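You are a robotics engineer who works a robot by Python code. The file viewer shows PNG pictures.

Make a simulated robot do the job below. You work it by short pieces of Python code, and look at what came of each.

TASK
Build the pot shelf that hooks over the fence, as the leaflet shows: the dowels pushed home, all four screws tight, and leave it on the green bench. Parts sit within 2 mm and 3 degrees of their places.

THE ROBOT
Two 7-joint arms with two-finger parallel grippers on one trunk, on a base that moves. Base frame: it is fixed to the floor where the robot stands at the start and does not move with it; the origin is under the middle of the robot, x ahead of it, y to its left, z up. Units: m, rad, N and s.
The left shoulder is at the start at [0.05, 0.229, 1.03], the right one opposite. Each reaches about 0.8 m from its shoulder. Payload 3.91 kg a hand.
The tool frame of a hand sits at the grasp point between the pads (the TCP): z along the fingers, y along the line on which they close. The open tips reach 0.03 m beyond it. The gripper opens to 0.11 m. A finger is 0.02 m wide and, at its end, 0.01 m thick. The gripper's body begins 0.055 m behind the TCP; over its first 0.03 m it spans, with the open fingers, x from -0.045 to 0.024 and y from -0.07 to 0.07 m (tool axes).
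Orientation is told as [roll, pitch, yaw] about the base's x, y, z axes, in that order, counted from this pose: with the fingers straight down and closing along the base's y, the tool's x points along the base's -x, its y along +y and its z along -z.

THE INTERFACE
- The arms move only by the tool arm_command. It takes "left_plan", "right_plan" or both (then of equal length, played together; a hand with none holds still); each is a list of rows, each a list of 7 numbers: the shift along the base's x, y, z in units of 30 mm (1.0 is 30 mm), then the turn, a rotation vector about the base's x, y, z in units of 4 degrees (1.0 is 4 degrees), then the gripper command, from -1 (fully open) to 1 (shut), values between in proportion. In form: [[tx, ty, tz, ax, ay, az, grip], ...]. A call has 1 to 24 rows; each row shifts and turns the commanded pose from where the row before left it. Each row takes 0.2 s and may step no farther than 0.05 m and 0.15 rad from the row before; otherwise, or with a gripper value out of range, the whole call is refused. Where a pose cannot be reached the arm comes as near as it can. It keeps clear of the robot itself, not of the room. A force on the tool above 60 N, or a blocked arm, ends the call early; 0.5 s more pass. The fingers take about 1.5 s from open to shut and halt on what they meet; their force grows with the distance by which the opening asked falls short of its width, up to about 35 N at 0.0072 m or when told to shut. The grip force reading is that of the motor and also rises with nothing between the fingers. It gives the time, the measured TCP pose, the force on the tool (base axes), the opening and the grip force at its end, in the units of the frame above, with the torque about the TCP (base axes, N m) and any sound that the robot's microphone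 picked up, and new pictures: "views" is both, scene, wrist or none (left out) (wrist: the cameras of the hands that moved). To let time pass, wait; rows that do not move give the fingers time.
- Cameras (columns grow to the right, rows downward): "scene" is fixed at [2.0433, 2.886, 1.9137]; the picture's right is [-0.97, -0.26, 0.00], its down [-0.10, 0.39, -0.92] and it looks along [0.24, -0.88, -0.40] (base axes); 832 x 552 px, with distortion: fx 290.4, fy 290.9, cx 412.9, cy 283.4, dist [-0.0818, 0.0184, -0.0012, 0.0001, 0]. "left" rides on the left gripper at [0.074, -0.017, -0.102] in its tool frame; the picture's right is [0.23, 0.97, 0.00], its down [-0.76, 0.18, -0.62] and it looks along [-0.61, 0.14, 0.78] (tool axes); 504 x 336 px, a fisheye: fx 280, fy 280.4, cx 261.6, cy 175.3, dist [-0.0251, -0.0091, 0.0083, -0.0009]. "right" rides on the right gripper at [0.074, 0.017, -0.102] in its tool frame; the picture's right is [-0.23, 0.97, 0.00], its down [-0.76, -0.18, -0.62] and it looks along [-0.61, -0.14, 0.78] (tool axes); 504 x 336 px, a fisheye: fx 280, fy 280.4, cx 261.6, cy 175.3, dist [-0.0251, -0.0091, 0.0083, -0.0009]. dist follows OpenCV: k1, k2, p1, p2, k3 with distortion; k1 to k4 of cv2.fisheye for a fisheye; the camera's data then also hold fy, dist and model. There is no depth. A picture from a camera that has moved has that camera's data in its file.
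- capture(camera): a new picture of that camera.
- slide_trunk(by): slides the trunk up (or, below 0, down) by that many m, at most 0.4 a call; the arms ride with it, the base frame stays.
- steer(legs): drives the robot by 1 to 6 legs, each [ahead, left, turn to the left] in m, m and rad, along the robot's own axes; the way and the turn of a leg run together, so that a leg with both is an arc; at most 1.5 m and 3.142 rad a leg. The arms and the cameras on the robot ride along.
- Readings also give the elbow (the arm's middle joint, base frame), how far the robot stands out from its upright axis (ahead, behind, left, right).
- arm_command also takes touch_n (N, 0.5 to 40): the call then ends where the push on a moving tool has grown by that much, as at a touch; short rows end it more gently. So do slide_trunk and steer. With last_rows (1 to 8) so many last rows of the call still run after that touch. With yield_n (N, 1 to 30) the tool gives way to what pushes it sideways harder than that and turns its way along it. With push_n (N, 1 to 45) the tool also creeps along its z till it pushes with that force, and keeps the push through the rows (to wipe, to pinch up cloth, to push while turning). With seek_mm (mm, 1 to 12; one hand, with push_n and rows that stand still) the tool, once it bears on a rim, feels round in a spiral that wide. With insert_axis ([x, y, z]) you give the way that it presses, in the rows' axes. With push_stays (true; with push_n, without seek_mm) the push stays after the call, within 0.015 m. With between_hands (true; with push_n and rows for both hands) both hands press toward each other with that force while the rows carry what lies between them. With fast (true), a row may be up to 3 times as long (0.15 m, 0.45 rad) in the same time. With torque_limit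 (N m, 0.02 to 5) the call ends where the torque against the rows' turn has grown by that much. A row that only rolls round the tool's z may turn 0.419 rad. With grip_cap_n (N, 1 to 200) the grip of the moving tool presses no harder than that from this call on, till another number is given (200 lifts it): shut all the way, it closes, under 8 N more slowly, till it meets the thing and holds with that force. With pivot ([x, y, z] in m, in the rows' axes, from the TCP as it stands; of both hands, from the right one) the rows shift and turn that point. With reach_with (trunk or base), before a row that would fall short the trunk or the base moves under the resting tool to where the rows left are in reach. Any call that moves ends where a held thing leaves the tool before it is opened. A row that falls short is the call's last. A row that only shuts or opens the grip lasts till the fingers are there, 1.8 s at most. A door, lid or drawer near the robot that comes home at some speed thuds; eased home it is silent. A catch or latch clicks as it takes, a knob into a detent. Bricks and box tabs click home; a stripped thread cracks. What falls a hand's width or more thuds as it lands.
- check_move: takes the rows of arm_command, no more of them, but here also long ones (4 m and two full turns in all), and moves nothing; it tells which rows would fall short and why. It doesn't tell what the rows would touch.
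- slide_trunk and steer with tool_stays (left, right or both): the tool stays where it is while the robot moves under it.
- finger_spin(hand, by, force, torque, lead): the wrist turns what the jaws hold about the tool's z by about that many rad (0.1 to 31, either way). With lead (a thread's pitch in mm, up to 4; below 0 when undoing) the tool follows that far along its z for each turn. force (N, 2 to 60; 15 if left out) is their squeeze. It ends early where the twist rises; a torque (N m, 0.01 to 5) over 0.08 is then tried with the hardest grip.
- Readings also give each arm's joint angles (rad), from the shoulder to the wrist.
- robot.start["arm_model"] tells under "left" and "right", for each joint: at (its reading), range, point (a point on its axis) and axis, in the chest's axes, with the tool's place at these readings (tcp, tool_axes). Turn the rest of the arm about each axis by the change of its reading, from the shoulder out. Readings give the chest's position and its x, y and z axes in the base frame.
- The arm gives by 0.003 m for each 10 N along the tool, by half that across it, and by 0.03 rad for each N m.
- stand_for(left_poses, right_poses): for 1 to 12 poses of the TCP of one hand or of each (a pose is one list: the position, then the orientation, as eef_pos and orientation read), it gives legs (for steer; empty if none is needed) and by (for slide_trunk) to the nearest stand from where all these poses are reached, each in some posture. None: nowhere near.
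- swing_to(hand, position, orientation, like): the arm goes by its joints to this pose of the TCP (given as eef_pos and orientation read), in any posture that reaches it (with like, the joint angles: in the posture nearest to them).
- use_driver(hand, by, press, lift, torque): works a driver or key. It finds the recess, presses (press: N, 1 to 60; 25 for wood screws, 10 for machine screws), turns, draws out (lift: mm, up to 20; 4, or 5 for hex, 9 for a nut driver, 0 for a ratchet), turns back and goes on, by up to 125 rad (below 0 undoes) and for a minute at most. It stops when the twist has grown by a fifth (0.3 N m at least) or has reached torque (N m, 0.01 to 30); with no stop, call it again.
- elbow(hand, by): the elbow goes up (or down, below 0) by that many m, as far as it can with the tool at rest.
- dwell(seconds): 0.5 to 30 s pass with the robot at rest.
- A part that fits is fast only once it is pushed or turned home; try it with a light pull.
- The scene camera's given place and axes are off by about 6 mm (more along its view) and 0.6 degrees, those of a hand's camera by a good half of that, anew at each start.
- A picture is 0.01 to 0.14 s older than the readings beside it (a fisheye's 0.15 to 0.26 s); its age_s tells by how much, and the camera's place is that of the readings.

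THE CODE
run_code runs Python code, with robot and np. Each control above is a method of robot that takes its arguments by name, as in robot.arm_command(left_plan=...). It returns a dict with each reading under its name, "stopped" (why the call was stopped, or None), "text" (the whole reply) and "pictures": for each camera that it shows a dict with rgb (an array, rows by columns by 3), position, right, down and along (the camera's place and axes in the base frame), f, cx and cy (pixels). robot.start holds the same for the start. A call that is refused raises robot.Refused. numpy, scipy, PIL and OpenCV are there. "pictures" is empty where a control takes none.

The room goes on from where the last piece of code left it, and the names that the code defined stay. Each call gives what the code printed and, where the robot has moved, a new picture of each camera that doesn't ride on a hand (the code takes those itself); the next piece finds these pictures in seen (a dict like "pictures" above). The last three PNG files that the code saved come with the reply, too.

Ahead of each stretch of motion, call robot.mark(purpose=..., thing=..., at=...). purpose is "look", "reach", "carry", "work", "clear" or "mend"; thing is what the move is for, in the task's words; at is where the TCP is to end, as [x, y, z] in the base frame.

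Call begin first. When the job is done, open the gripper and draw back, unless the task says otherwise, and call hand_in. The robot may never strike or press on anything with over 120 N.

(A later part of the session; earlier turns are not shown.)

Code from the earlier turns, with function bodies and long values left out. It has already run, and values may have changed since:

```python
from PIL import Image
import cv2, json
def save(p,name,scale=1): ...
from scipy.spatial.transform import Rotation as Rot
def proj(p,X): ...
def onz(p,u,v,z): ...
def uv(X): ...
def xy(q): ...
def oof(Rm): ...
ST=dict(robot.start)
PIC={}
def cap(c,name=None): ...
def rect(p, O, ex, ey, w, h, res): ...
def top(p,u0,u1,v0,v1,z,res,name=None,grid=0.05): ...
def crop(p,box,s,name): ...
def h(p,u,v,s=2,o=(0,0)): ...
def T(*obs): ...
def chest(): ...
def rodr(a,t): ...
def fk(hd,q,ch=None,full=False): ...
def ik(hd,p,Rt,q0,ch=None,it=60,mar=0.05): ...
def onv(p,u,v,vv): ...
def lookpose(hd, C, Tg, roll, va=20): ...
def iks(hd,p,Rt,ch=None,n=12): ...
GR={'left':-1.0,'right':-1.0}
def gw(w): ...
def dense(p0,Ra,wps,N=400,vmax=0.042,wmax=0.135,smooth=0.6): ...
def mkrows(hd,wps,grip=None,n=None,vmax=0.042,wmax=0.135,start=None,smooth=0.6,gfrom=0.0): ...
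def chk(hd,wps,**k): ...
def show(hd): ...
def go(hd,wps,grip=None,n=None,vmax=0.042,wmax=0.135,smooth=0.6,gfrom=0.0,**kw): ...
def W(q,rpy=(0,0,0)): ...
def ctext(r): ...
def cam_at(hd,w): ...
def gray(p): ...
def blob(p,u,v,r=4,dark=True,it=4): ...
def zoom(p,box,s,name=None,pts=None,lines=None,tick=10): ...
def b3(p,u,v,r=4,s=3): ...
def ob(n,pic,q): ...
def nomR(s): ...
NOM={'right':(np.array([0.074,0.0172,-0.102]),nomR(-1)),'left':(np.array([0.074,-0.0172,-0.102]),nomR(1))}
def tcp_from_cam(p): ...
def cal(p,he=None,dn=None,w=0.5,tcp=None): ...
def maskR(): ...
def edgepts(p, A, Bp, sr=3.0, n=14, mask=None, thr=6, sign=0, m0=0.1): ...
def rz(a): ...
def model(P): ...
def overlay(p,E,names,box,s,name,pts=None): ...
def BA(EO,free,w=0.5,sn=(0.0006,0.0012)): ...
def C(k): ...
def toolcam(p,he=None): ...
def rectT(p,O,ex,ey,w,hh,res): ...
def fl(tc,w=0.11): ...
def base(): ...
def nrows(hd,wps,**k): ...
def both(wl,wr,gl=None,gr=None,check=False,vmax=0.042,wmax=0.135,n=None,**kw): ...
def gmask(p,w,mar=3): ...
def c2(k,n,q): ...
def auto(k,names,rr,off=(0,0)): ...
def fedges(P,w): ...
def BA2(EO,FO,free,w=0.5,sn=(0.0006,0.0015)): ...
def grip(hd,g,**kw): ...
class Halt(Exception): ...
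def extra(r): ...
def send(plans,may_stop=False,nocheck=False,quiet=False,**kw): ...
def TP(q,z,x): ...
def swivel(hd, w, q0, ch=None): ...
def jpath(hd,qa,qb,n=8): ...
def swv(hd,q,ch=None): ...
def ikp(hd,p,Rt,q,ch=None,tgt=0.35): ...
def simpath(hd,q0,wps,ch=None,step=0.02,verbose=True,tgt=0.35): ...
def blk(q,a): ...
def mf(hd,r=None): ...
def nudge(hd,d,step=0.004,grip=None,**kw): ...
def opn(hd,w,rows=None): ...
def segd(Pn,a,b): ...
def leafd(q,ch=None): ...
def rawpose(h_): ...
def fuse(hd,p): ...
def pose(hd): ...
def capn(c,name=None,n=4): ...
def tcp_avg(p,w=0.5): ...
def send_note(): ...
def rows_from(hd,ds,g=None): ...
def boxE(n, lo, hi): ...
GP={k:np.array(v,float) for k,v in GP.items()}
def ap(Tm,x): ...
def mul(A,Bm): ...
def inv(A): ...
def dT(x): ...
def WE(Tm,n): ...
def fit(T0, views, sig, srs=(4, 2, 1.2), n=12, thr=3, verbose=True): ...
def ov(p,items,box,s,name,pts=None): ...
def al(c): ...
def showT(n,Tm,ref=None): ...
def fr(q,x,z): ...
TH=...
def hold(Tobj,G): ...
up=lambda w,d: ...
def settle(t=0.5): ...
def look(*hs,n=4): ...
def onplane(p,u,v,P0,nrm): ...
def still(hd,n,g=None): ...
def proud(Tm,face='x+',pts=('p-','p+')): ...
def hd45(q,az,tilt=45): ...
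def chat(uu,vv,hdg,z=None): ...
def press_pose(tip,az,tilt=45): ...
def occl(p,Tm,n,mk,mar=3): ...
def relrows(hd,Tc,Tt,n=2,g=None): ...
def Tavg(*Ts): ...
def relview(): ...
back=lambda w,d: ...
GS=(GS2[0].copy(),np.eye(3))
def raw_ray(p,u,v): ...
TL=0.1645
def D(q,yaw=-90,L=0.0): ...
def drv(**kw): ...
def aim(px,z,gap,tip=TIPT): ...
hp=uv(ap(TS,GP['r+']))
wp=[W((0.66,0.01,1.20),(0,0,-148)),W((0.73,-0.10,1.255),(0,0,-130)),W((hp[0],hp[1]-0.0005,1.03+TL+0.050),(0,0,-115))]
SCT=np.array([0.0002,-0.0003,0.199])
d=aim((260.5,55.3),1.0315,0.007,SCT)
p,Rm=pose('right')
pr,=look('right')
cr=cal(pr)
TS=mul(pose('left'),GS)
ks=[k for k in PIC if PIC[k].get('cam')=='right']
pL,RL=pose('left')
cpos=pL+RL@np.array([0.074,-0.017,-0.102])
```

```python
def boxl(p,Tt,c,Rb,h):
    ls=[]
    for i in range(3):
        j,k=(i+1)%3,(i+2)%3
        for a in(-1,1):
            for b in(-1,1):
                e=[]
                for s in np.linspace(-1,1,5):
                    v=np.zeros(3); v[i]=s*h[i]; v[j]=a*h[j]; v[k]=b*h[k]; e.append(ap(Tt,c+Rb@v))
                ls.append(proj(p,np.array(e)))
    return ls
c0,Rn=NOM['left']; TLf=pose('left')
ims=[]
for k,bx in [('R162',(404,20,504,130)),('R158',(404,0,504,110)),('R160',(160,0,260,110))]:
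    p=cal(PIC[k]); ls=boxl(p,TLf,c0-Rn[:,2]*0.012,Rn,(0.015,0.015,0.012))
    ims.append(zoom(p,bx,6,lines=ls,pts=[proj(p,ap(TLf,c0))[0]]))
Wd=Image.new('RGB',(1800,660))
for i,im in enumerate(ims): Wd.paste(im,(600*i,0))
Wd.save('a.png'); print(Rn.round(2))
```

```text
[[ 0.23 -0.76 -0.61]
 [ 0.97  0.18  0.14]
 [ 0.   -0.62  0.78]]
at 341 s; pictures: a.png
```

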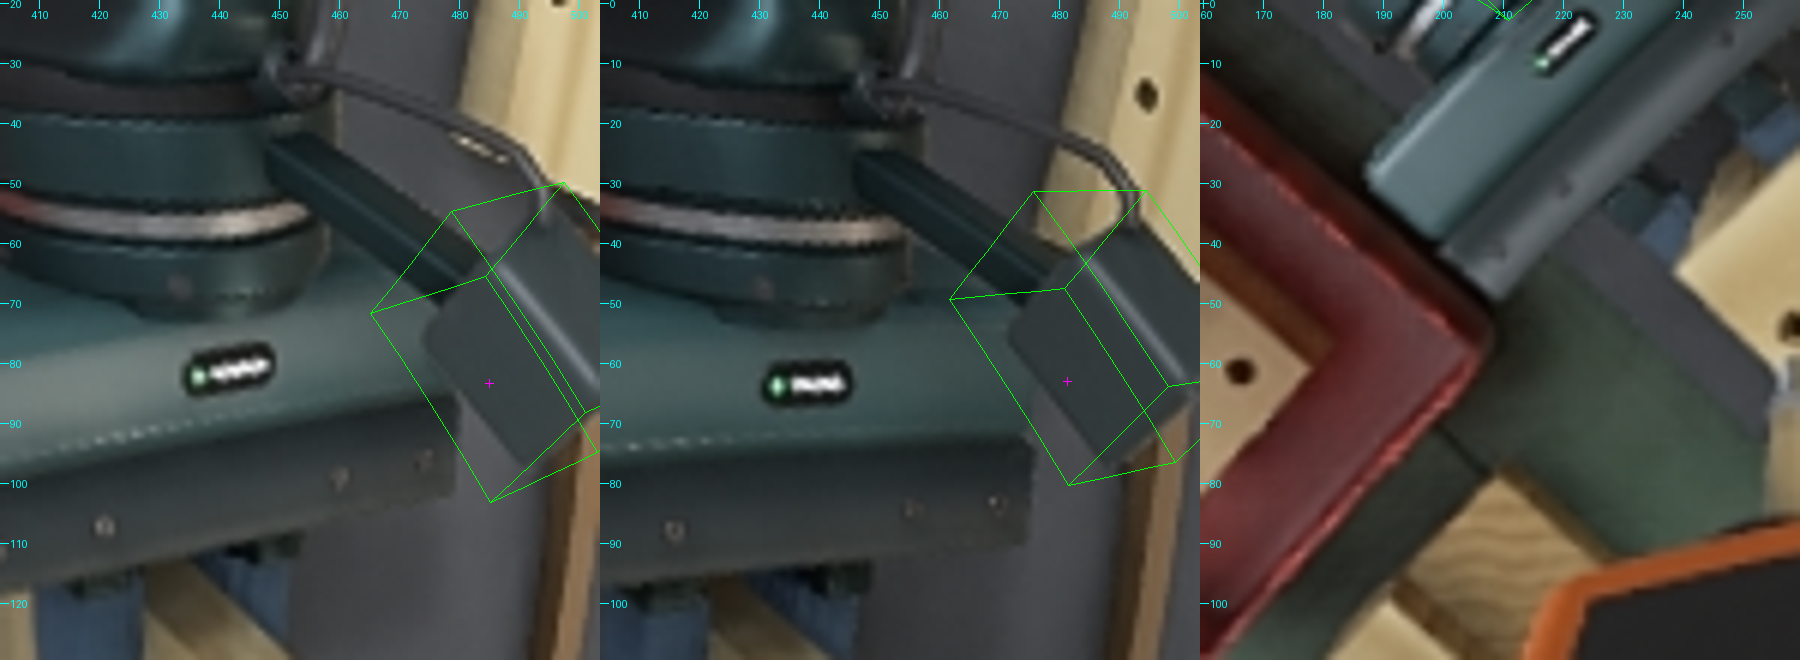

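```python
for k in ['R159','R163']:
    c=cal(PIC[k])
    for n,q in [('S4',(0.671,0.100,0.9055)),('S3',(0.6405,0.071,0.9055))]:
        px=proj(c,xy(q))[0]; b=blob(PIC[k],*px,5,dark=False); print(k,n,px.round(1),np.round(b,1),uv(onz(c,*b,0.9055)).round(4))
pL,RL=pose('left'); l0=uv(pL)
wl=[(pL+np.array([0,0,0.025]),RL),(xy((0.845,-0.01,0.978)),RL)]
o=simpath('left',ST['left_joint angles'],wl,tgt=swv('left',np.array(ST['left_joint angles'])))
print('swivel now',swv('left',np.array(ST['left_joint angles'])))
def vdist(q,pt):
    _,_,pts,_=fk('left',q,None,True); e,w=uv(pts[3]),uv(pts[5])
    s=np.linspace(0,1,50)[:,None]; X=e*(1-s)+w*s; d=np.hypot(X[:,0]-pt[0],X[:,1]-pt[1]); i=d.argmin(); return d[i].round(3),X[i].round(3)
print(vdist(o[-1][0],(0.671,0.1)))
P2=hold(TH,GS); print(uv(P2[0]))
```

```text
R159 S4 [179.9  22.3] [177.7  23.8] [0.6692 0.1022 0.9055]
R159 S3 [203.9  52.7] [203.2  52.8] [0.6403 0.0717 0.9055]
R163 S4 [205.   30.8] [202.6  31.9] [0.6697 0.1025 0.9055]
R163 S3 [231.4  60.1] [230.5  59.7] [0.6408 0.072  0.9055]
   [ 0.81 -0.08  0.97] q [ 0.72  0.25 -0.94  0.98 -0.72  1.05 -1.82] err 0.0 elbow [0.55 0.25 1.04]
   [ 0.85 -0.01  0.98] q [ 0.79  0.29 -0.83  0.8  -0.74  1.27 -1.82] err 0.0 elbow [0.57 0.26 1.06]
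swivel now -0.7071425210382225
(np.float64(0.124), array([0.704, 0.22 , 1.019]))
[ 0.8032 -0.1028  0.988 ]
at 341 s; pictures: none, as the robot has not moved
```

```python
S4=np.array([0.6695,0.1023,0.9055]); S3=np.array([0.6405,0.0718,0.9055])
p,Rm=pose('right'); q0=uv(p)
wr=[W((q0[0],q0[1],q0[2]+0.035),(0,0,-113)),W((0.74,-0.11,1.265),(0,0,-108)),W((0.675,0.04,1.19),(0,0,-98)),W((0.6695,0.095,1.115),(0,0,-92)),D((S4[0],S4[1],0.921),-90)]
rr=mkrows('right',wr,vmax=0.035); n=len(rr)
wl=[(pL+np.array([0,0,0.022]),RL),(xy((0.825,-0.055,0.978)),RL),(xy((0.85,0.0,0.978)),RL)]
ll=mkrows('left',wl,n=7)
z=[0,0,0,0,0,0,GR['left']]
ll=[z]*2+ll+[z]*(n-9)
print(n)
robot.mark(purpose='reach',thing='first hook screw, with the driver; shelf and back board lifted aside',at=list(map(float,wr[-1][0])))
send({'left':ll,'right':rr})
pr,=look('right'); cr=cal(pr); TS=mul(pose('left'),GS)
zoom(pr,(230,25,290,85),14,'a.png',tick=5,pts=[proj(cr,xy(S4))[0]])
ov(cr,[(TS,al('B')+['r+','r-'])],(0,0,504,336),2,'r.png')
```

```text
14
left uvz [ 0.8516 -0.0005  0.9766] rpy(b) [ 113.05   89.8  -157.21] w 0.0178 gf 35.1 F [ 1.   0.8 -4.5] M [ 0.24  0.23 -0.02] elbow [0.577 0.265 1.07 ] q [ 0.83  0.3  -0.91  0.76 -0.66  1.28 -1.85]
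right uvz [0.6699 0.1025 1.0858] rpy(b) [  0.11   0.17 -89.77] w 0.0418 gf 30.6 F [-0.7  0.7 -3. ] M [0.02 0.   0.02] elbow [ 0.649 -0.197  1.304] q [ 1.7  -0.18 -1.66  1.39 -1.43  1.48 -0.01]
at 345 s; pictures: scene, a.png, r.png
```

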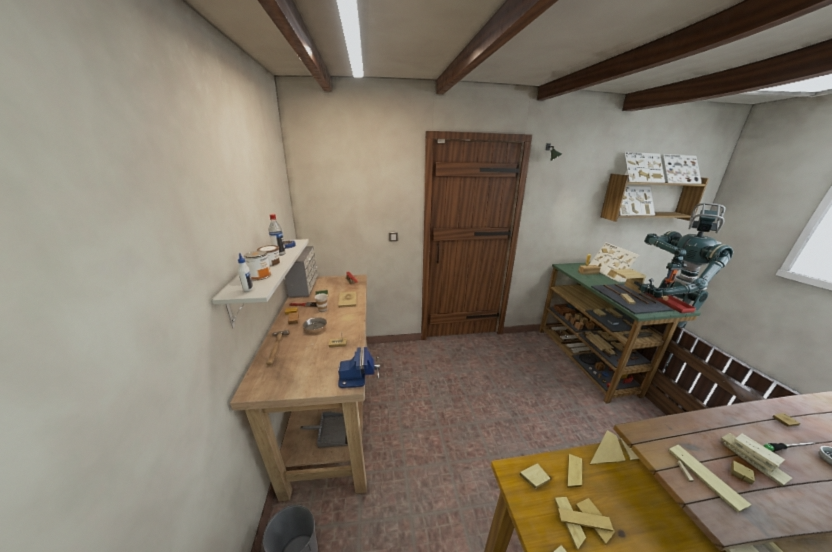

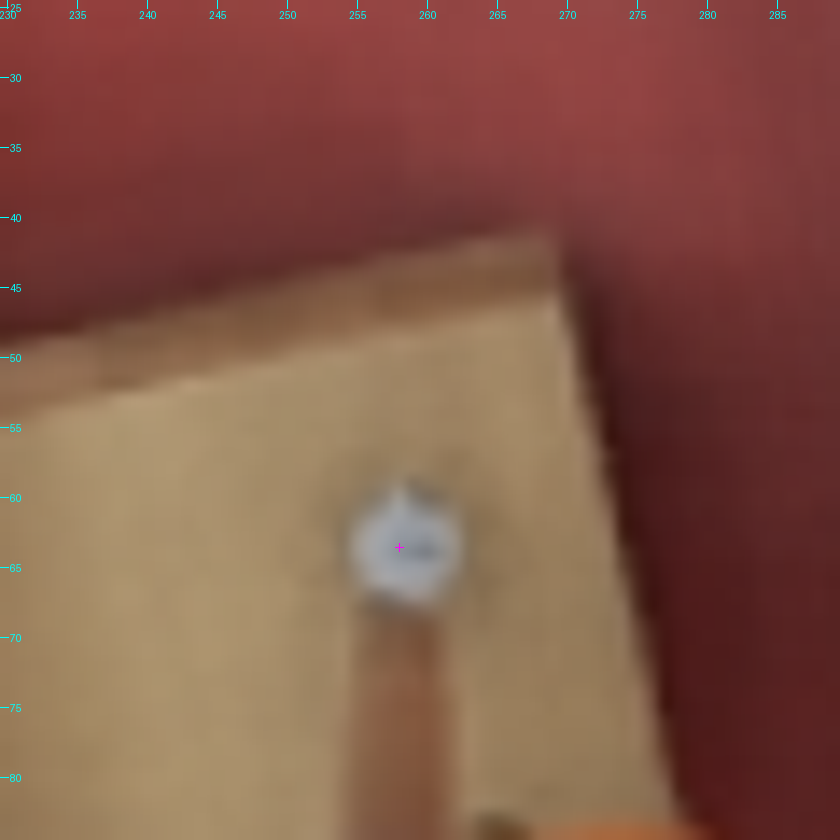

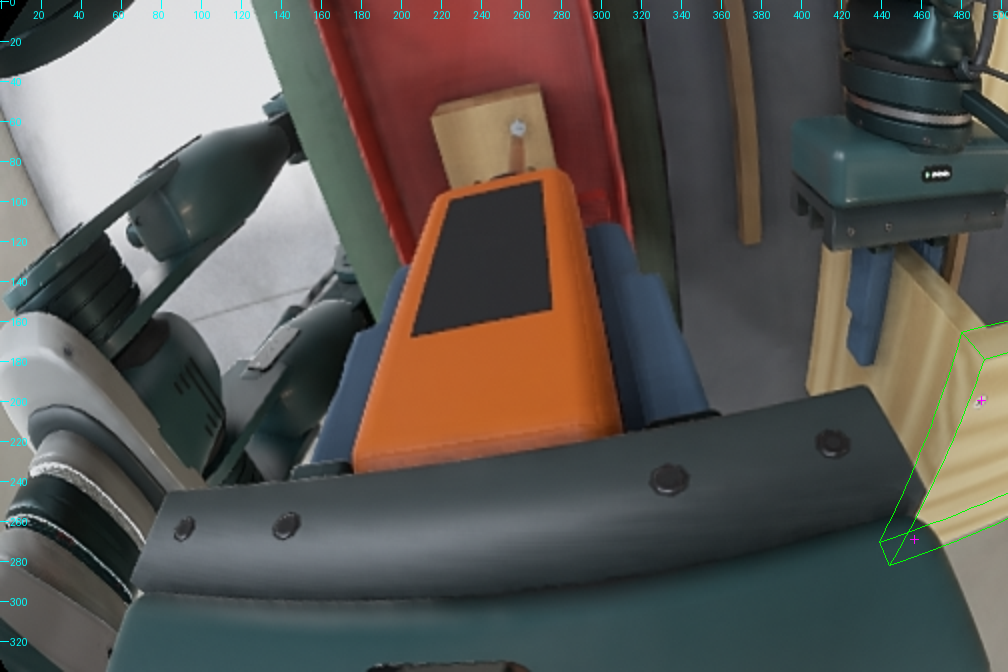

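```python
d=aim((258.4,63.5),0.9055,0.006)
nudge('right',d,step=0.005)
r=drv(by=1.0,press=5,lift=20)
pr,pl=look('right','left')
zoom(pr,(215,20,315,110),10,'a.png'); save(pr,'r.png',2)
TS=mul(pose('left'),GS); ov(cal(pl),[(TS,al('SB'))],(0,0,504,336),2,'l.png')
```

```text
target [0.6699 0.1024 0.9055] tip [0.6695 0.1028 0.9216] move [ 0.0004 -0.0005 -0.0101]
right uvz [0.6702 0.1001 1.0747] rpy(b) [  0.04   0.17 -89.76] w 0.0418 gf 30.9 F [-0.   0.2 -2.8] M [-0.04 -0.01  0.01] elbow [ 0.649 -0.198  1.296] q [ 1.68 -0.18 -1.68  1.4  -1.44  1.46 -0.01]
stopped: None
['turned: 0.0']
right uvz [0.671  0.1008 1.0874] rpy(b) [  -0.11    0.03 -155.77] w 0.0418 gf 30.7 F [ 0.4  0.3 -2.9] M [0.02 0.   0.03] elbow [ 0.644 -0.197  1.31 ] q [ 1.73 -0.18 -1.7   1.39 -1.38  1.45  1.13]
left uvz [ 0.8516 -0.0006  0.9765] rpy(b) [ 109.79   89.78 -160.49] w 0.0178 gf 34.5 F [-0.1  0.4 -4.4] M [0.19 0.22 0.03] elbow [0.577 0.265 1.07 ] q [ 0.83  0.3  -0.91  0.76 -0.66  1.28 -1.85]
at 387 s; pictures: scene, a.png, r.png, l.png
```

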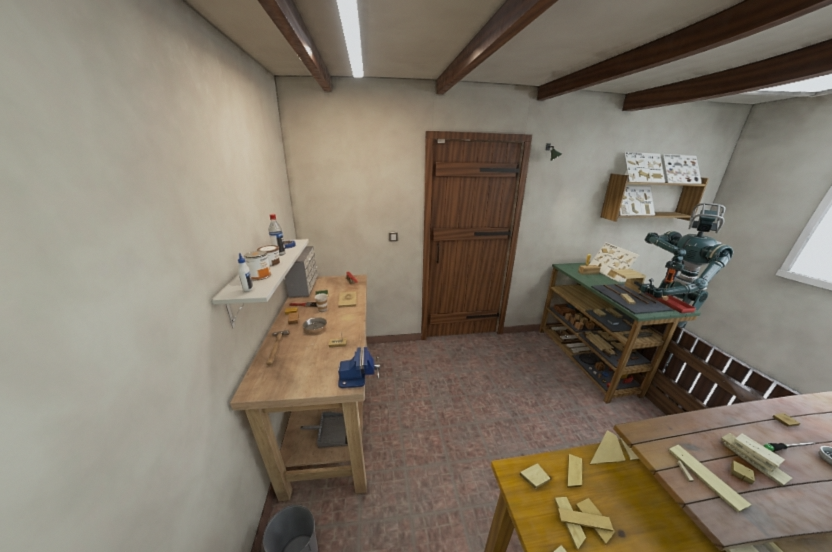

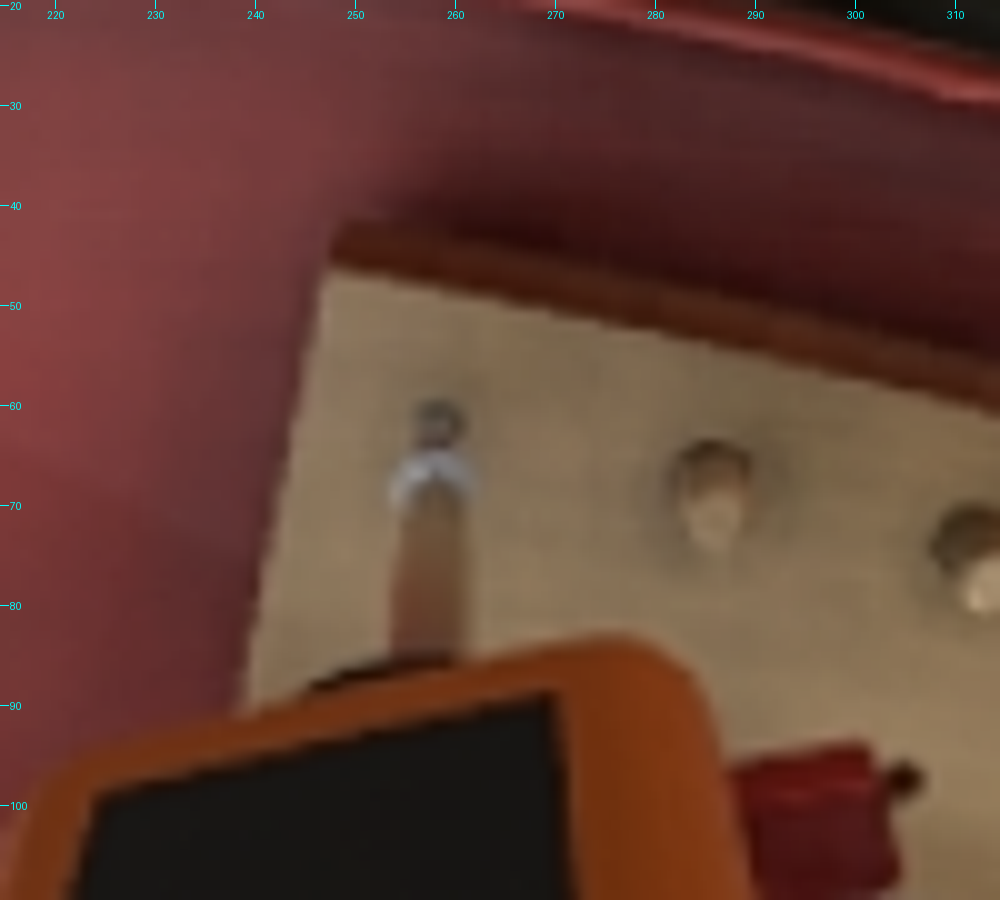

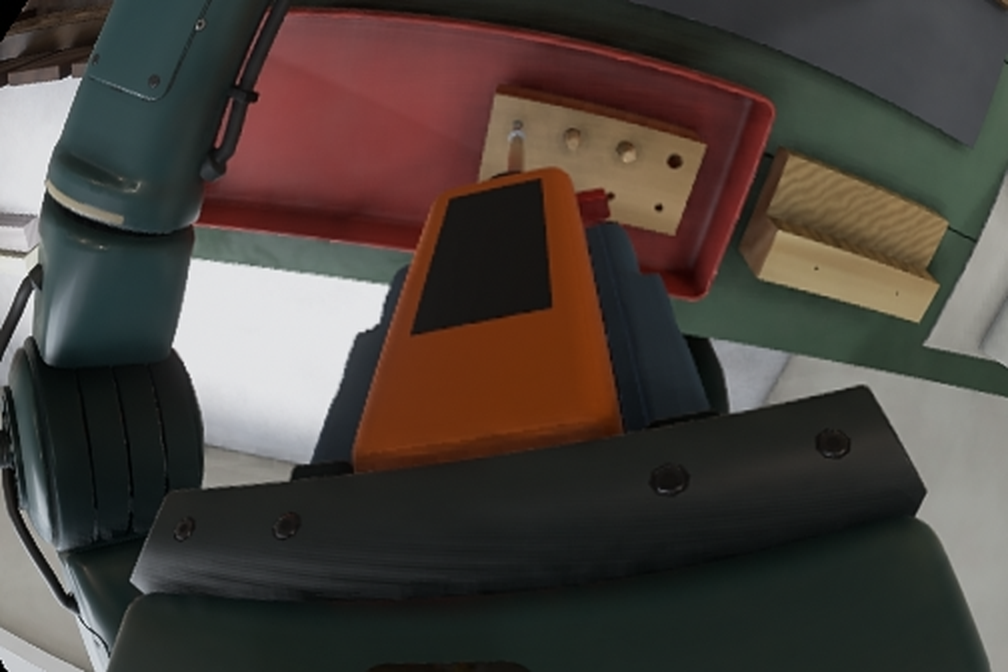

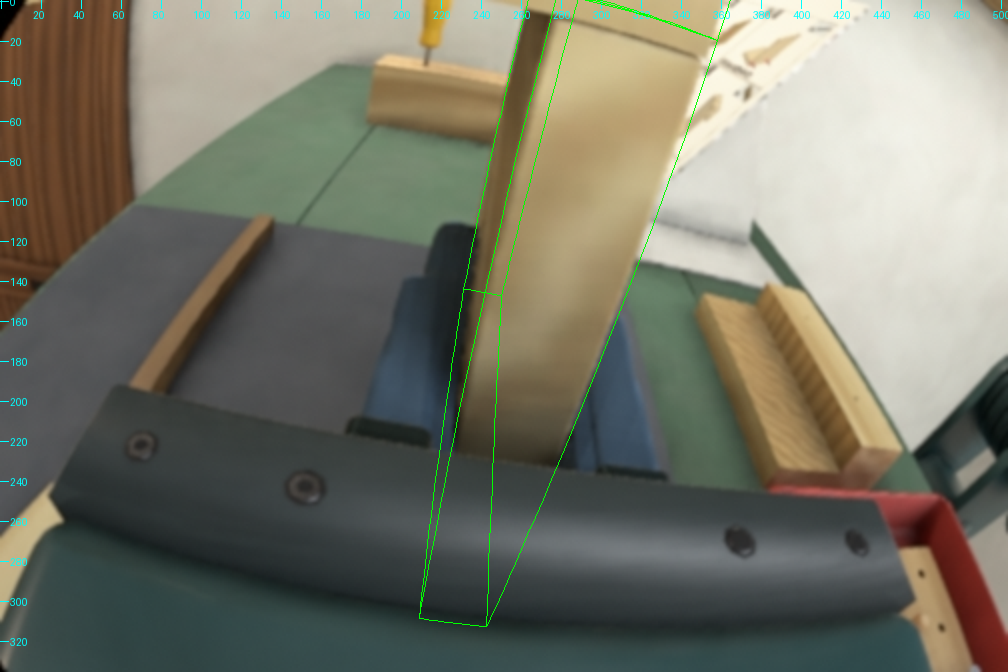

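```python
wp=[W((0.655,0.08,1.15),(0,0,-154)),W((0.595,0.0,1.155),(0,0,-148))]
print(ctext(chk('right',wp)))
robot.mark(purpose='carry',thing='first hook screw',at=list(map(float,wp[-1][0])))
rr=rows_from('right',[(0,0,0.012),(0,0,0.014)])
p,Rm=pose('right')
rr+=mkrows('right',wp,vmax=0.03,start=(p+np.array([0,0,0.026]),Rm))
send({'right':rr})
pr,=look('right',n=8); cr=cal(pr); PHK=pr
ov(cr,[(TH,al('HP')+['h+','h-'])],(280,20,460,160),7,'a.png'); save(pr,'r.png',2)
```

```text
every row is in reach
right uvz [0.5964 0.0006 1.1537] rpy(b) [   0.04   -0.21 -148.21] w 0.0418 gf 30.5 F [ 0.5 -0.4 -3. ] M [0.02 0.   0.  ] elbow [ 0.646 -0.296  1.352] q [ 1.86  0.14 -1.56  1.94 -1.28  1.52  1.25]
at 390 s; pictures: scene, a.png, r.png
```

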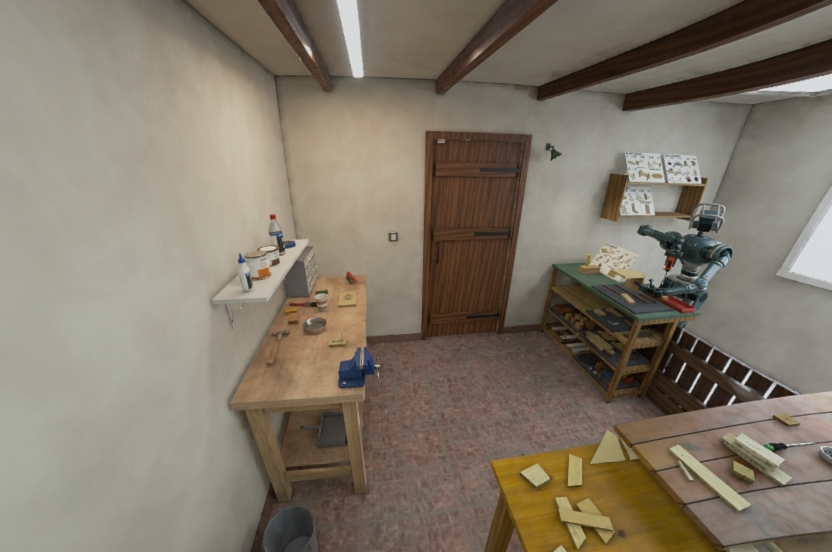

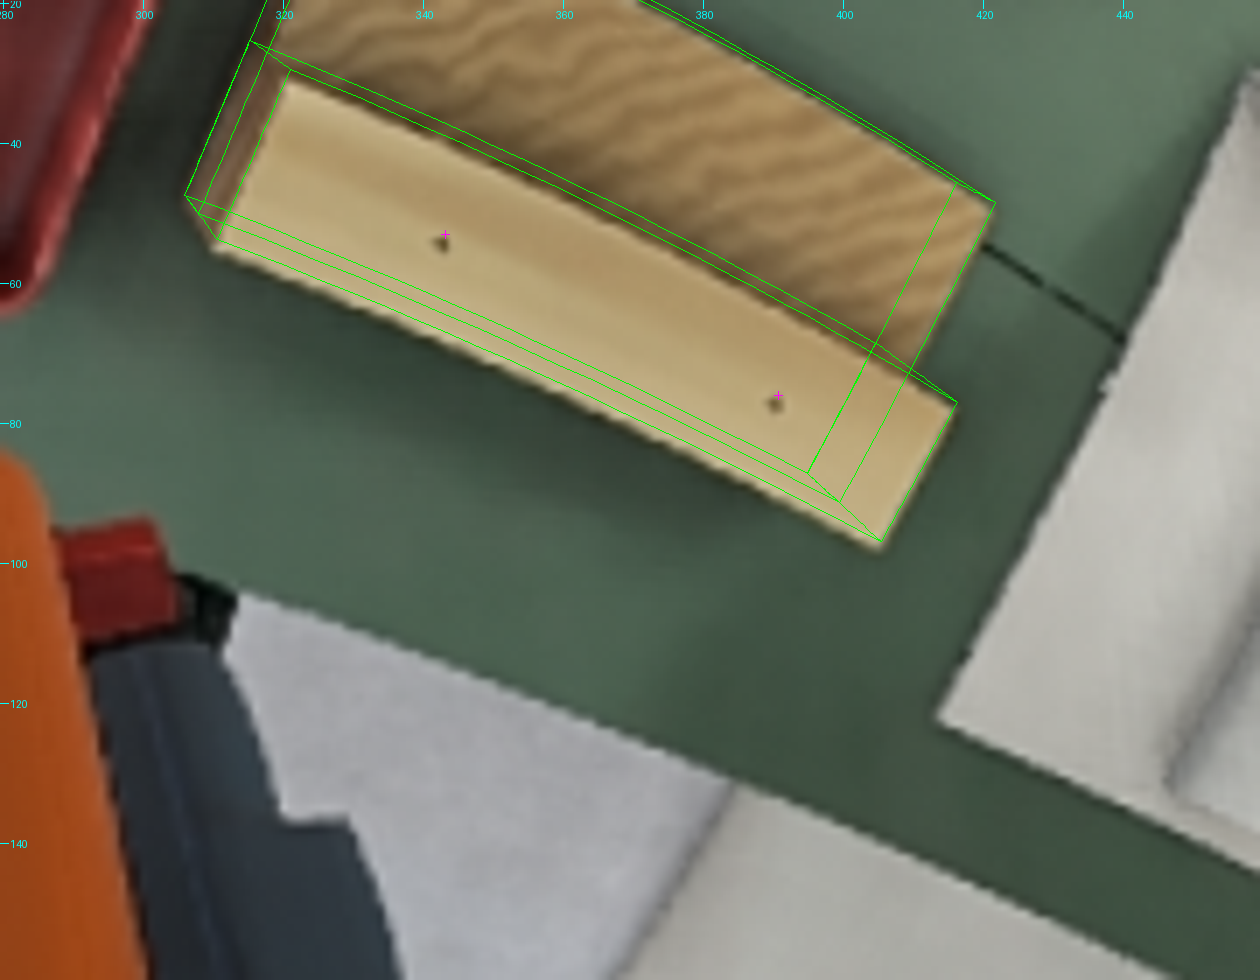

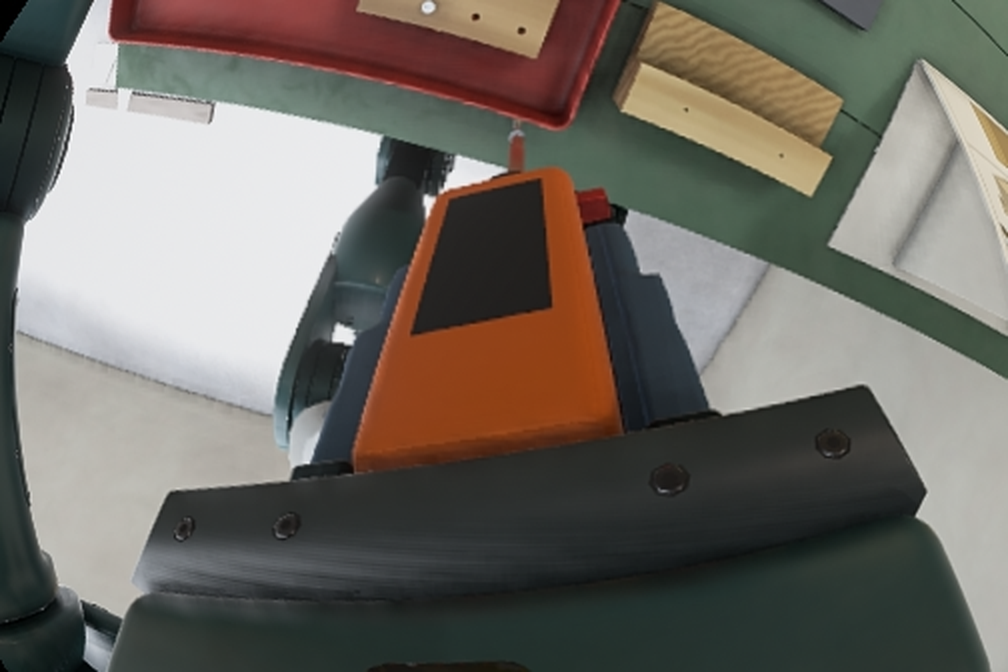

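```python
print(al('HP'))
def pil(p,Tm):
    c=cal(p); return {k:blob(p,*proj(c,ap(Tm,GP[k]))[0],2.2) for k in ('h+','h-')}
TH1=fit(TH,[(cr,['Hx-y-','Hx-y+','Hx-z+','Hx-z-'],{'h-':blob(pr,342.5,54.3,2.2),'h+':blob(pr,390.1,77.1,2.2)},None)],[1e-5,.003,.003,.02,1e-5,1e-5]); showT('TH1',TH1,TH)
vs=[]
for k in ['R159','R163','R164','R165','R167',None]:
    p=PIC[k] if k else pr
    if p['cam']!='right': continue
    ps=pil(p,TH1); print(k,{a:np.round(b,1).tolist() for a,b in ps.items()})
    t=fit(TH1,[(cal(p),['Hx-y-','Hx-y+','Hx-z+','Hx-z-'],ps,None)],[1e-5,.003,.003,.02,1e-5,1e-5],verbose=False); showT('  ',t,TH1)
    vs.append((cal(p),['Hx-y-','Hx-y+','Hx-z+','Hx-z-'],ps,None))
t=fit(TH1,vs,[.003,.003,.003,.02,1e-5,1e-5],verbose=False); showT('all',t,TH1); showT('all',t)
```

```text
['Hy-z-', 'Hy-z+', 'Hy+z-', 'Hy+z+', 'Hx-z-', 'Hx-z+', 'Hx+z-', 'Hx+z+', 'Hx-y-', 'Hx-y+', 'Hx+y-', 'Hx+y+', 'Py-z-', 'Py-z+', 'Py+z-', 'Py+z+', 'Px-z-', 'Px-z+', 'Px+z-', 'Px+z+', 'Px-y-', 'Px-y+', 'Px+y-', 'Px+y+']
fit d mm [-0.   -2.01  0.27] deg [-0.01 -0.   -0.  ] sd [0.01 0.19 0.75] [0.24 0.   0.  ] {(0, 'h-'): (0.13, -0.02), (0, 'h+'): (-0.07, -0.13), (0, 'Hx-y-'): (-0.05, 0.06, 12), (0, 'Hx-y+'): (0.13, 0.07, 12), (0, 'Hx-z+'): (-0.16, 0.03, 12), (0, 'Hx-z-'): (0.11, 0.13, 12)}
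TH1 mm [-0.   -2.01  0.27] deg [-0.01 -0.   -0.  ]
R159 {'h+': [413.0, 110.0], 'h-': [359.2, 93.5]}
   mm [-0.   -0.97  0.29] deg [-0.02 -0.   -0.  ]
R163 {'h+': [435.4, 104.0], 'h-': [384.2, 91.2]}
   mm [-0.   -0.27 -0.04] deg [-0. -0. -0.]
R164 {'h+': [182.1, 104.7], 'h-': [151.1, 74.3]}
   mm [0.   0.15 0.14] deg [-0.05  0.    0.  ]
R165 {'h+': [172.4, 116.1], 'h-': [139.2, 81.9]}
   mm [-0.   -0.15  0.91] deg [ 0.07 -0.   -0.  ]
R167 {'h+': [448.0, 146.2], 'h-': [407.6, 133.7]}
   mm [-0.   -1.    0.61] deg [-0.07 -0.   -0.  ]
None {'h+': [390.3, 77.4], 'h-': [342.5, 54.4]}
   mm [-0.   -0.01  0.02] deg [ 0.01 -0.   -0.  ]
all mm [-0.34 -0.33  0.09] deg [-0.02 -0.   -0.  ]
all at [ 0.8011 -0.1463  0.9181] axes [[0.0003, 0.0001, -1.0], [1.0, -0.0011, 0.0003], [-0.0011, -1.0, -0.0001]]
at 390 s; pictures: none, as the robot has not moved
```

```python
GS=(np.array([0.0692,0.0003,0.0431]),np.eye(3))
def LR(q,th):
    t=np.radians(th); return TP(q,(0,-1,0),(np.sin(t),0,np.cos(t)))
P2=hold(TH1,GS); print(uv(P2[0]), np.degrees(Rot.from_matrix(LR((0,0,0),180)[1].T@P2[1]).as_rotvec()).round(2), np.degrees(Rot.from_matrix(LR((0,0,0),0)[1].T@pose('left')[1]).as_rotvec()).round(2))
wl=[LR((0.845,-0.02,1.05),30),LR((0.835,-0.06,1.12),70),LR((0.825,-0.09,1.135),110),LR((0.815,-0.103,1.112),145),LR((0.805,-0.103,1.048),170),(P2[0]+np.array([0,0,0.012]),P2[1])]
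rows=mkrows('left',wl,vmax=0.035,wmax=0.125); print(len(rows))
# lowest corner along the rows
p,Rm=pose('left'); out=[]
for r_ in rows:
    p=p+np.array(r_[:3])*0.03; Rm=Rot.from_rotvec(np.array(r_[3:6])*np.radians(4)).as_matrix()@Rm
    c=uv(ap(mul((p,Rm),GS),np.array([0.018,-0.191,0.0]))); out.append(c.round(3).tolist())
print(out)
print(ctext(chk('left',wl)))
simpath('left',ST['left_joint angles'],wl,tgt=-0.7);
```

```text
[ 0.8012 -0.1031  0.987 ] [0.08 0.01 0.02] [-0.32  0.07 -0.24]
27
[[1.047, -0.047, 1.06], [1.053, -0.051, 1.053], [1.056, -0.055, 1.045], [1.056, -0.06, 1.037], [1.053, -0.065, 1.027], [1.047, -0.071, 1.015], [1.037, -0.078, 1.003], [1.025, -0.085, 0.992], [1.011, -0.092, 0.982], [0.993, -0.099, 0.974], [0.974, -0.105, 0.964], [0.952, -0.11, 0.951], [0.929, -0.116, 0.941], [0.904, -0.121, 0.933], [0.878, -0.126, 0.928], [0.852, -0.131, 0.925], [0.825, -0.135, 0.922], [0.797, -0.137, 0.919], [0.77, -0.14, 0.919], [0.744, -0.142, 0.922], [0.719, -0.145, 0.927], [0.695, -0.146, 0.928], [0.672, -0.146, 0.927], [0.652, -0.146, 0.927], [0.633, -0.146, 0.925], [0.617, -0.146, 0.917], [0.61, -0.146, 0.912]]
every row is in reach
   [ 0.85 -0.02  1.05] q [ 0.81  0.38 -0.82  1.09 -0.78  1.13 -1.07] err 0.0002 elbow [0.57 0.28 1.07]
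   [ 0.84 -0.06  1.12] q [ 0.88  0.38 -0.85  1.29 -0.84  0.98 -0.16] err 0.0001 elbow [0.58 0.29 1.09]
   [ 0.82 -0.09  1.14] q [ 0.9   0.35 -0.88  1.34 -0.87  0.9   0.6 ] err 0.0 elbow [0.59 0.28 1.09]
   [ 0.82 -0.1   1.11] q [ 0.86  0.33 -0.91  1.35 -0.87  0.87  1.16] err 0.0001 elbow [0.58 0.27 1.08]
   [ 0.8  -0.1   1.05] q [ 0.77  0.32 -0.94  1.26 -0.82  0.89  1.42] err 0.0002 elbow [0.56 0.27 1.06]
   [ 0.8 -0.1  1. ] q [ 0.73  0.28 -0.96  1.14 -0.76  0.94  1.44] err 0.0 elbow [0.56 0.25 1.05]
at 390 s; pictures: scene
```

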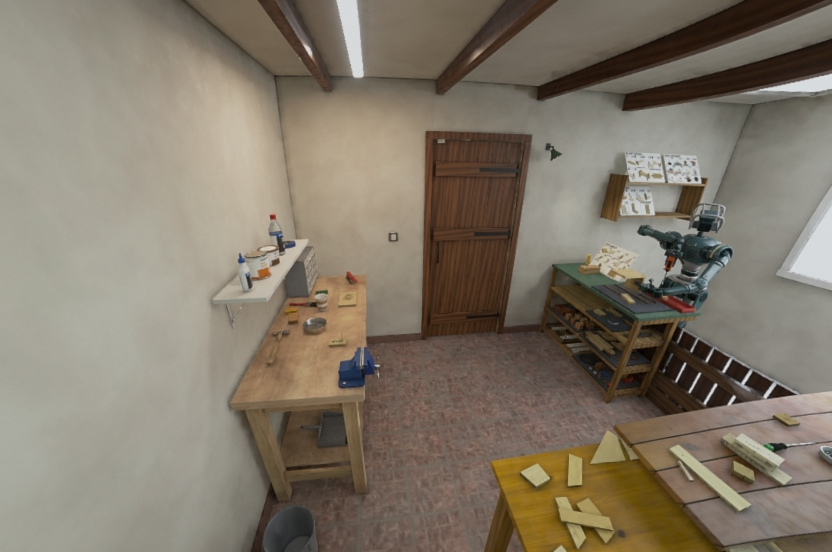

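```python
rows=mkrows('left',wl,n=24,vmax=0.045,wmax=0.135)
print(max(np.linalg.norm(r_[3:6])*np.radians(4) for r_ in rows),max(np.linalg.norm(r_[:3])*0.03 for r_ in rows))
assert max(np.linalg.norm(r_[3:6])*np.radians(4) for r_ in rows)<0.1495
robot.mark(purpose='carry',thing='back board onto the hook',at=list(map(float,P2[0])))
send({'left':rows})
pr,pl=look('right','left',n=6); cr=cal(pr); TS=mul(pose('left'),GS); showT('TS',TS,TH1); show('right')
ov(cr,[(TS,al('B')+['t+','t-'])],(280,0,480,140),6,'a.png'); save(pr,'r.png',2); ov(cal(pl),[(TS,al('SB'))],(0,0,504,336),2,'l.png')
```

```text
0.13639537372861968 0.0323077275722479
left uvz [ 0.7999 -0.1025  0.9997] rpy(b) [  75.85  -89.58 -165.86] w 0.0178 gf 35.0 F [ 0.9  0.1 -5.2] M [ 0.23 -0.28 -0.04] elbow [0.601 0.28  1.116] q [ 1.05  0.38 -1.58  1.15  0.01  0.81  1.03]
TS mm [-12.24  -0.77  -0.18] deg [0.05 0.07 0.37]
right uvz [0.5968 0.0006 1.1532] rpy(b) [   0.06   -0.24 -148.27] w 0.0418 gf 30.2 F [ 0.7 -0.1 -3.2] M [0.01 0.03 0.03] elbow [ 0.646 -0.296  1.353] q [ 1.86  0.14 -1.56  1.94 -1.28  1.52  1.25]
at 396 s; pictures: scene, a.png, r.png, l.png
```

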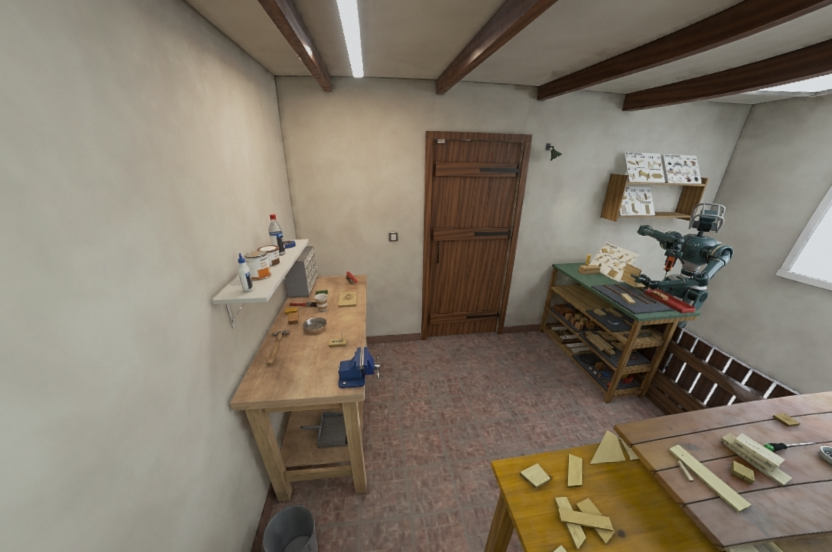

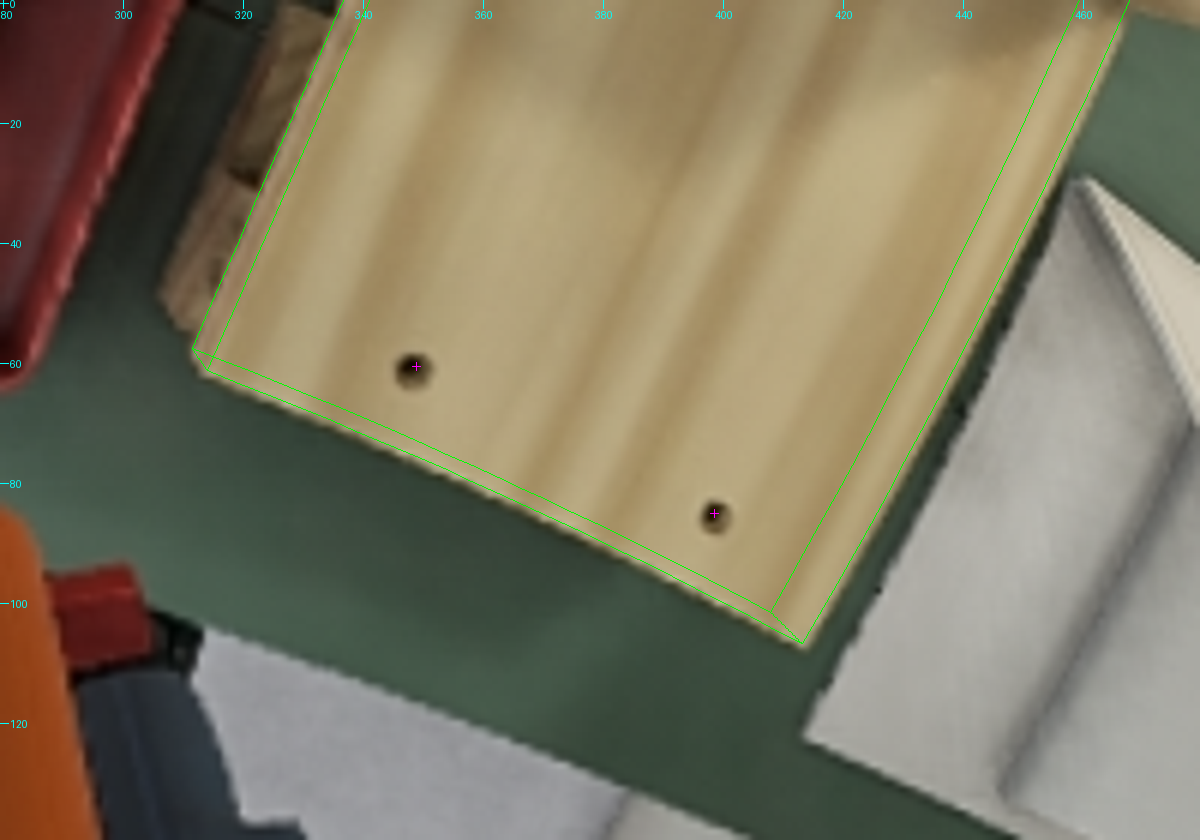

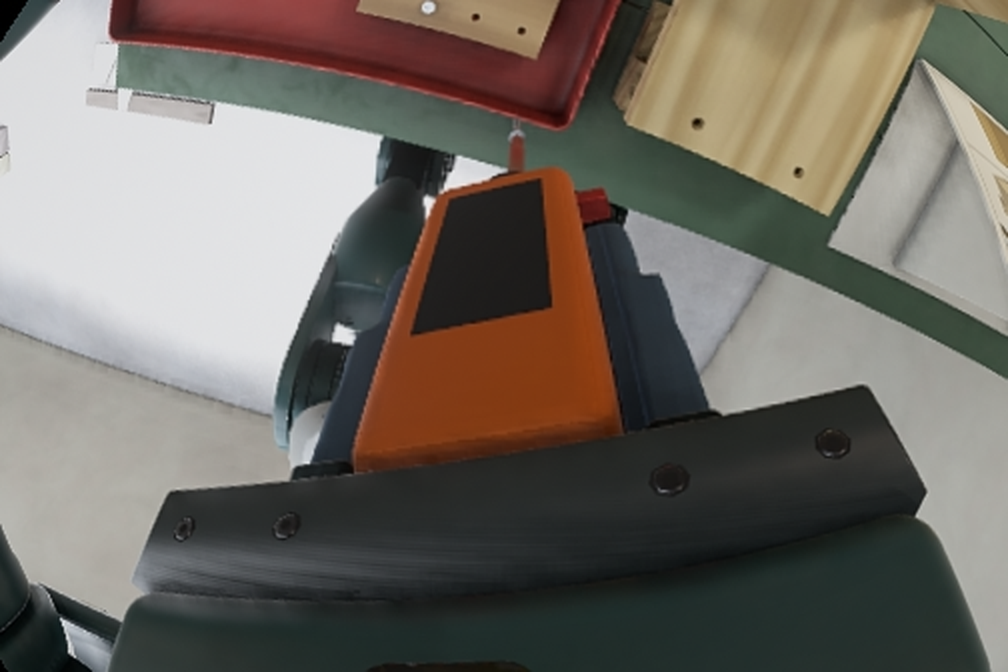

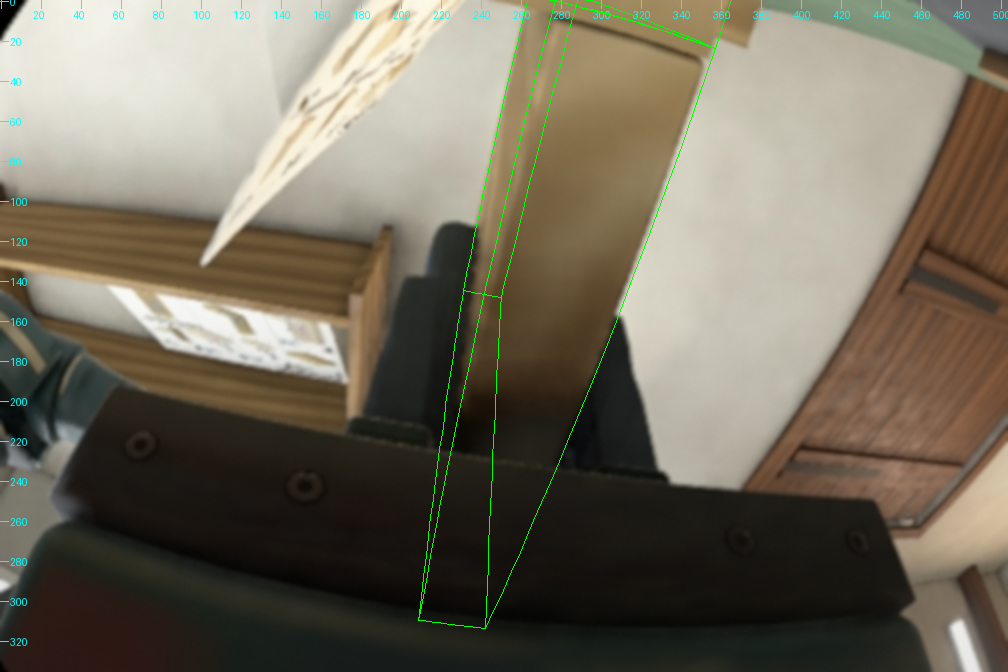

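```python
def shift(p0,p1,box):
    x0,y0,x1,y1=box; a=gray(p0)[y0:y1,x0:x1].astype(np.float32); b=gray(p1)[y0:y1,x0:x1].astype(np.float32)
    w=np.eye(2,3,dtype=np.float32); cc,w=cv2.findTransformECC(a,b,w,cv2.MOTION_TRANSLATION,(3,100,1e-6),None,3); return w[:,2].round(2),round(cc,3)
print(shift(PHK,pr,(180,0,300,50)),shift(PHK,pr,(405,110,500,170)),shift(PHK,pr,(40,0,140,70)))
ch0=cal(PHK)
for q in [(0.64,0.02,0.895),(0.6,-0.29,0.861)]: print(proj(cr,xy(q))-proj(ch0,xy(q)))
ts={'t-':blob(pr,348.4,61.1,3.6),'t+':blob(pr,398.6,85.7,3.4)}; print(ts)
cx=dict(ch0); cx['rgb']=pr['rgb']
for c in (cr,cx):
    Tb=fit(TS,[(c,['Bx-y-','Bx-z+','Bx-z-'],ts,None)],[.001,.003,.003,.01,.004,.004]); showT('board vs hook',Tb,TH1)
    for k in ('t-','t+'): print('   ',k,(ap(inv(TH1),ap(Tb,GP[k]))-GP[k]).round(4))
zoom(pr,(335,50,410,100),14,'a.png',tick=5,pts=list(ts.values()))
```

```text
(array([-0.07,  0.14], dtype=float32), 0.994) (array([-0.04,  0.01], dtype=float32), 1.0) (array([-0.02,  0.18], dtype=float32), 0.976)
[[0.3023 0.072 ]]
[[0.2911 0.1451]]
{'t-': (348.26573301509995, 61.153591607292284), 't+': (398.6737091618281, 85.73279879366899)}
fit d mm [-1.8  -0.71  0.13] deg [ 0.22 -0.21 -0.03] sd [1.4  0.32 1.14] [0.22 0.28 0.21] {(0, 't-'): (0.42, 0.09), (0, 't+'): (-0.01, 0.24), (0, 'Bx-y-'): (-0.08, 0.18, 12), (0, 'Bx-z+'): (-0.35, 0.07, 11)}
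board vs hook mm [-14.03  -1.49  -0.05] deg [ 0.27 -0.14  0.34]
    t- [-0.0129 -0.0013 -0.0009]
    t+ [-0.0131 -0.0017 -0.0009]
fit d mm [-2.08 -0.66  0.55] deg [ 0.22 -0.23 -0.03] sd [1.51 0.33 1.2 ] [0.22 0.28 0.22] {(0, 't-'): (0.45, 0.09), (0, 't+'): (-0.01, 0.24), (0, 'Bx-y-'): (-0.08, 0.19, 12), (0, 'Bx-z+'): (-0.37, 0.06, 11)}
board vs hook mm [-14.31  -1.44   0.37] deg [ 0.27 -0.15  0.34]
    t- [-0.0132 -0.0012 -0.0004]
    t+ [-0.0134 -0.0016 -0.0004]
at 396 s; pictures: a.png
```

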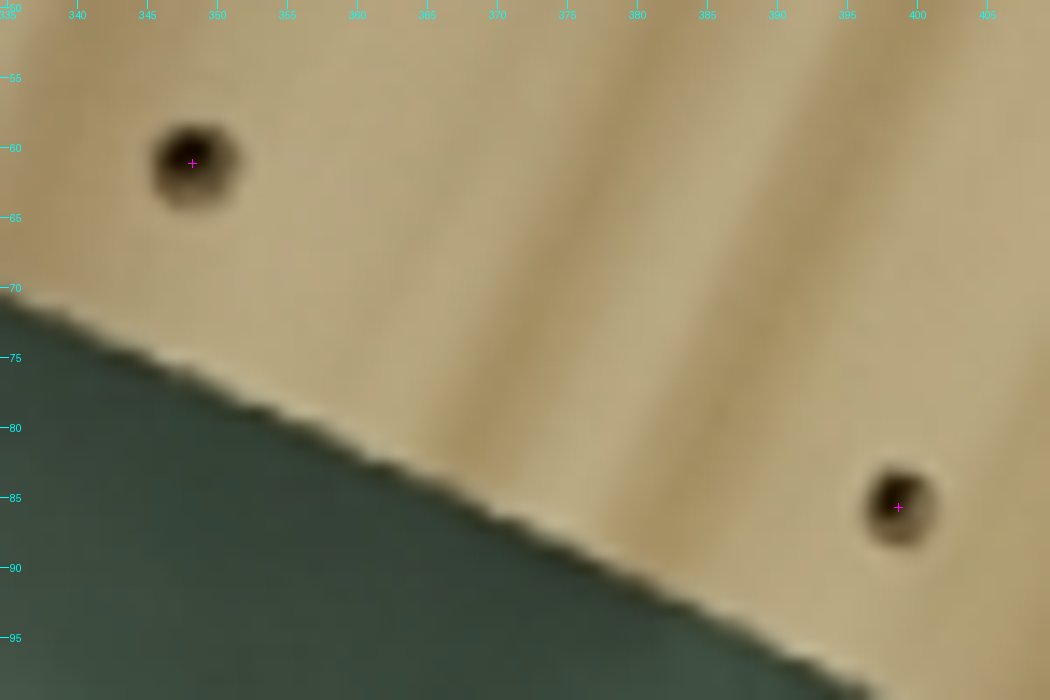

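```python
def boardfit(pr,TS,px,cam=None):
    cx=dict(cam or ch0); cx['rgb']=pr['rgb']
    Tb=fit(TS,[(cx,['Bx-y-','Bx-z+'],px,None)],[.001,.003,.003,.01,.003,.003]); showT('board vs hook',Tb,TH1)
    e=[(ap(inv(TH1),ap(Tb,GP[k]))-GP[k]) for k in ('t-','t+')]; print('holes mm',(np.array(e)*1e3).round(2).tolist()); return Tb,np.array(e)
Tb,e=boardfit(pr,TS,{'t-':(348.55,61.4),'t+':(398.85,85.9)})
em=e.mean(0); yaw=(e[0][1]-e[1][1])/0.08; print(em,np.degrees(yaw))
Tt=(Tb[0],Tb[1]); c=ap(Tb,np.array([0,-0.173,0.]))
Rz=Rot.from_rotvec(-yaw*TH1[1][:,0]).as_matrix()
dv=TH1[1]@np.array([-em[0]-0.0025,-em[1],-em[2]])
pL,RL=pose('left'); tgt=(c+Rz@(pL-c)+dv,Rz@RL); print(uv(tgt[0]-pL))
go('left',[tgt],n=3)
pr,=look('right',n=6); TS=mul(pose('left'),GS); print(shift(PHK,pr,(180,0,300,50)))
cx=dict(ch0); cx['rgb']=pr['rgb']
zoom(pr,(295,25,420,110),10,'a.png',tick=5,pts=[proj(cx,ap(TH1,GP[k]+[-0.0025,0,0]))[0] for k in('t-','t+')])
```

```text
fit d mm [-1.7  -0.77  1.05] deg [ 0.19 -0.11 -0.02] sd [1.34 0.31 1.12] [0.21 0.19 0.17] {(0, 't-'): (0.45, 0.05), (0, 't+'): (-0.05, 0.17), (0, 'Bx-y-'): (-0.04, 0.14, 12), (0, 'Bx-z+'): (-0.31, 0.04, 11)}
board vs hook mm [-13.93  -1.55   0.87] deg [ 0.24 -0.03  0.35]
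holes mm [[-12.84, -1.38, 0.15], [-12.88, -1.72, 0.15]]
[-0.0129 -0.0015  0.0001] 0.24015564950390536
[ 0.0014  0.0009 -0.0104]
left uvz [ 0.8025 -0.1011  0.9884] rpy(b) [  77.4   -89.6  -167.51] w 0.0178 gf 35.1 F [-0.1  0.7 -4.5] M [ 0.22 -0.28  0.01] elbow [0.601 0.277 1.11 ] q [ 1.03  0.36 -1.58  1.1   0.    0.84  1.02]
  err mm [ 1.1  1.  -0.5] deg [ 0.    0.   -0.21]
(array([-0.02,  0.14], dtype=float32), 0.995)
at 397 s; pictures: scene, a.png
```

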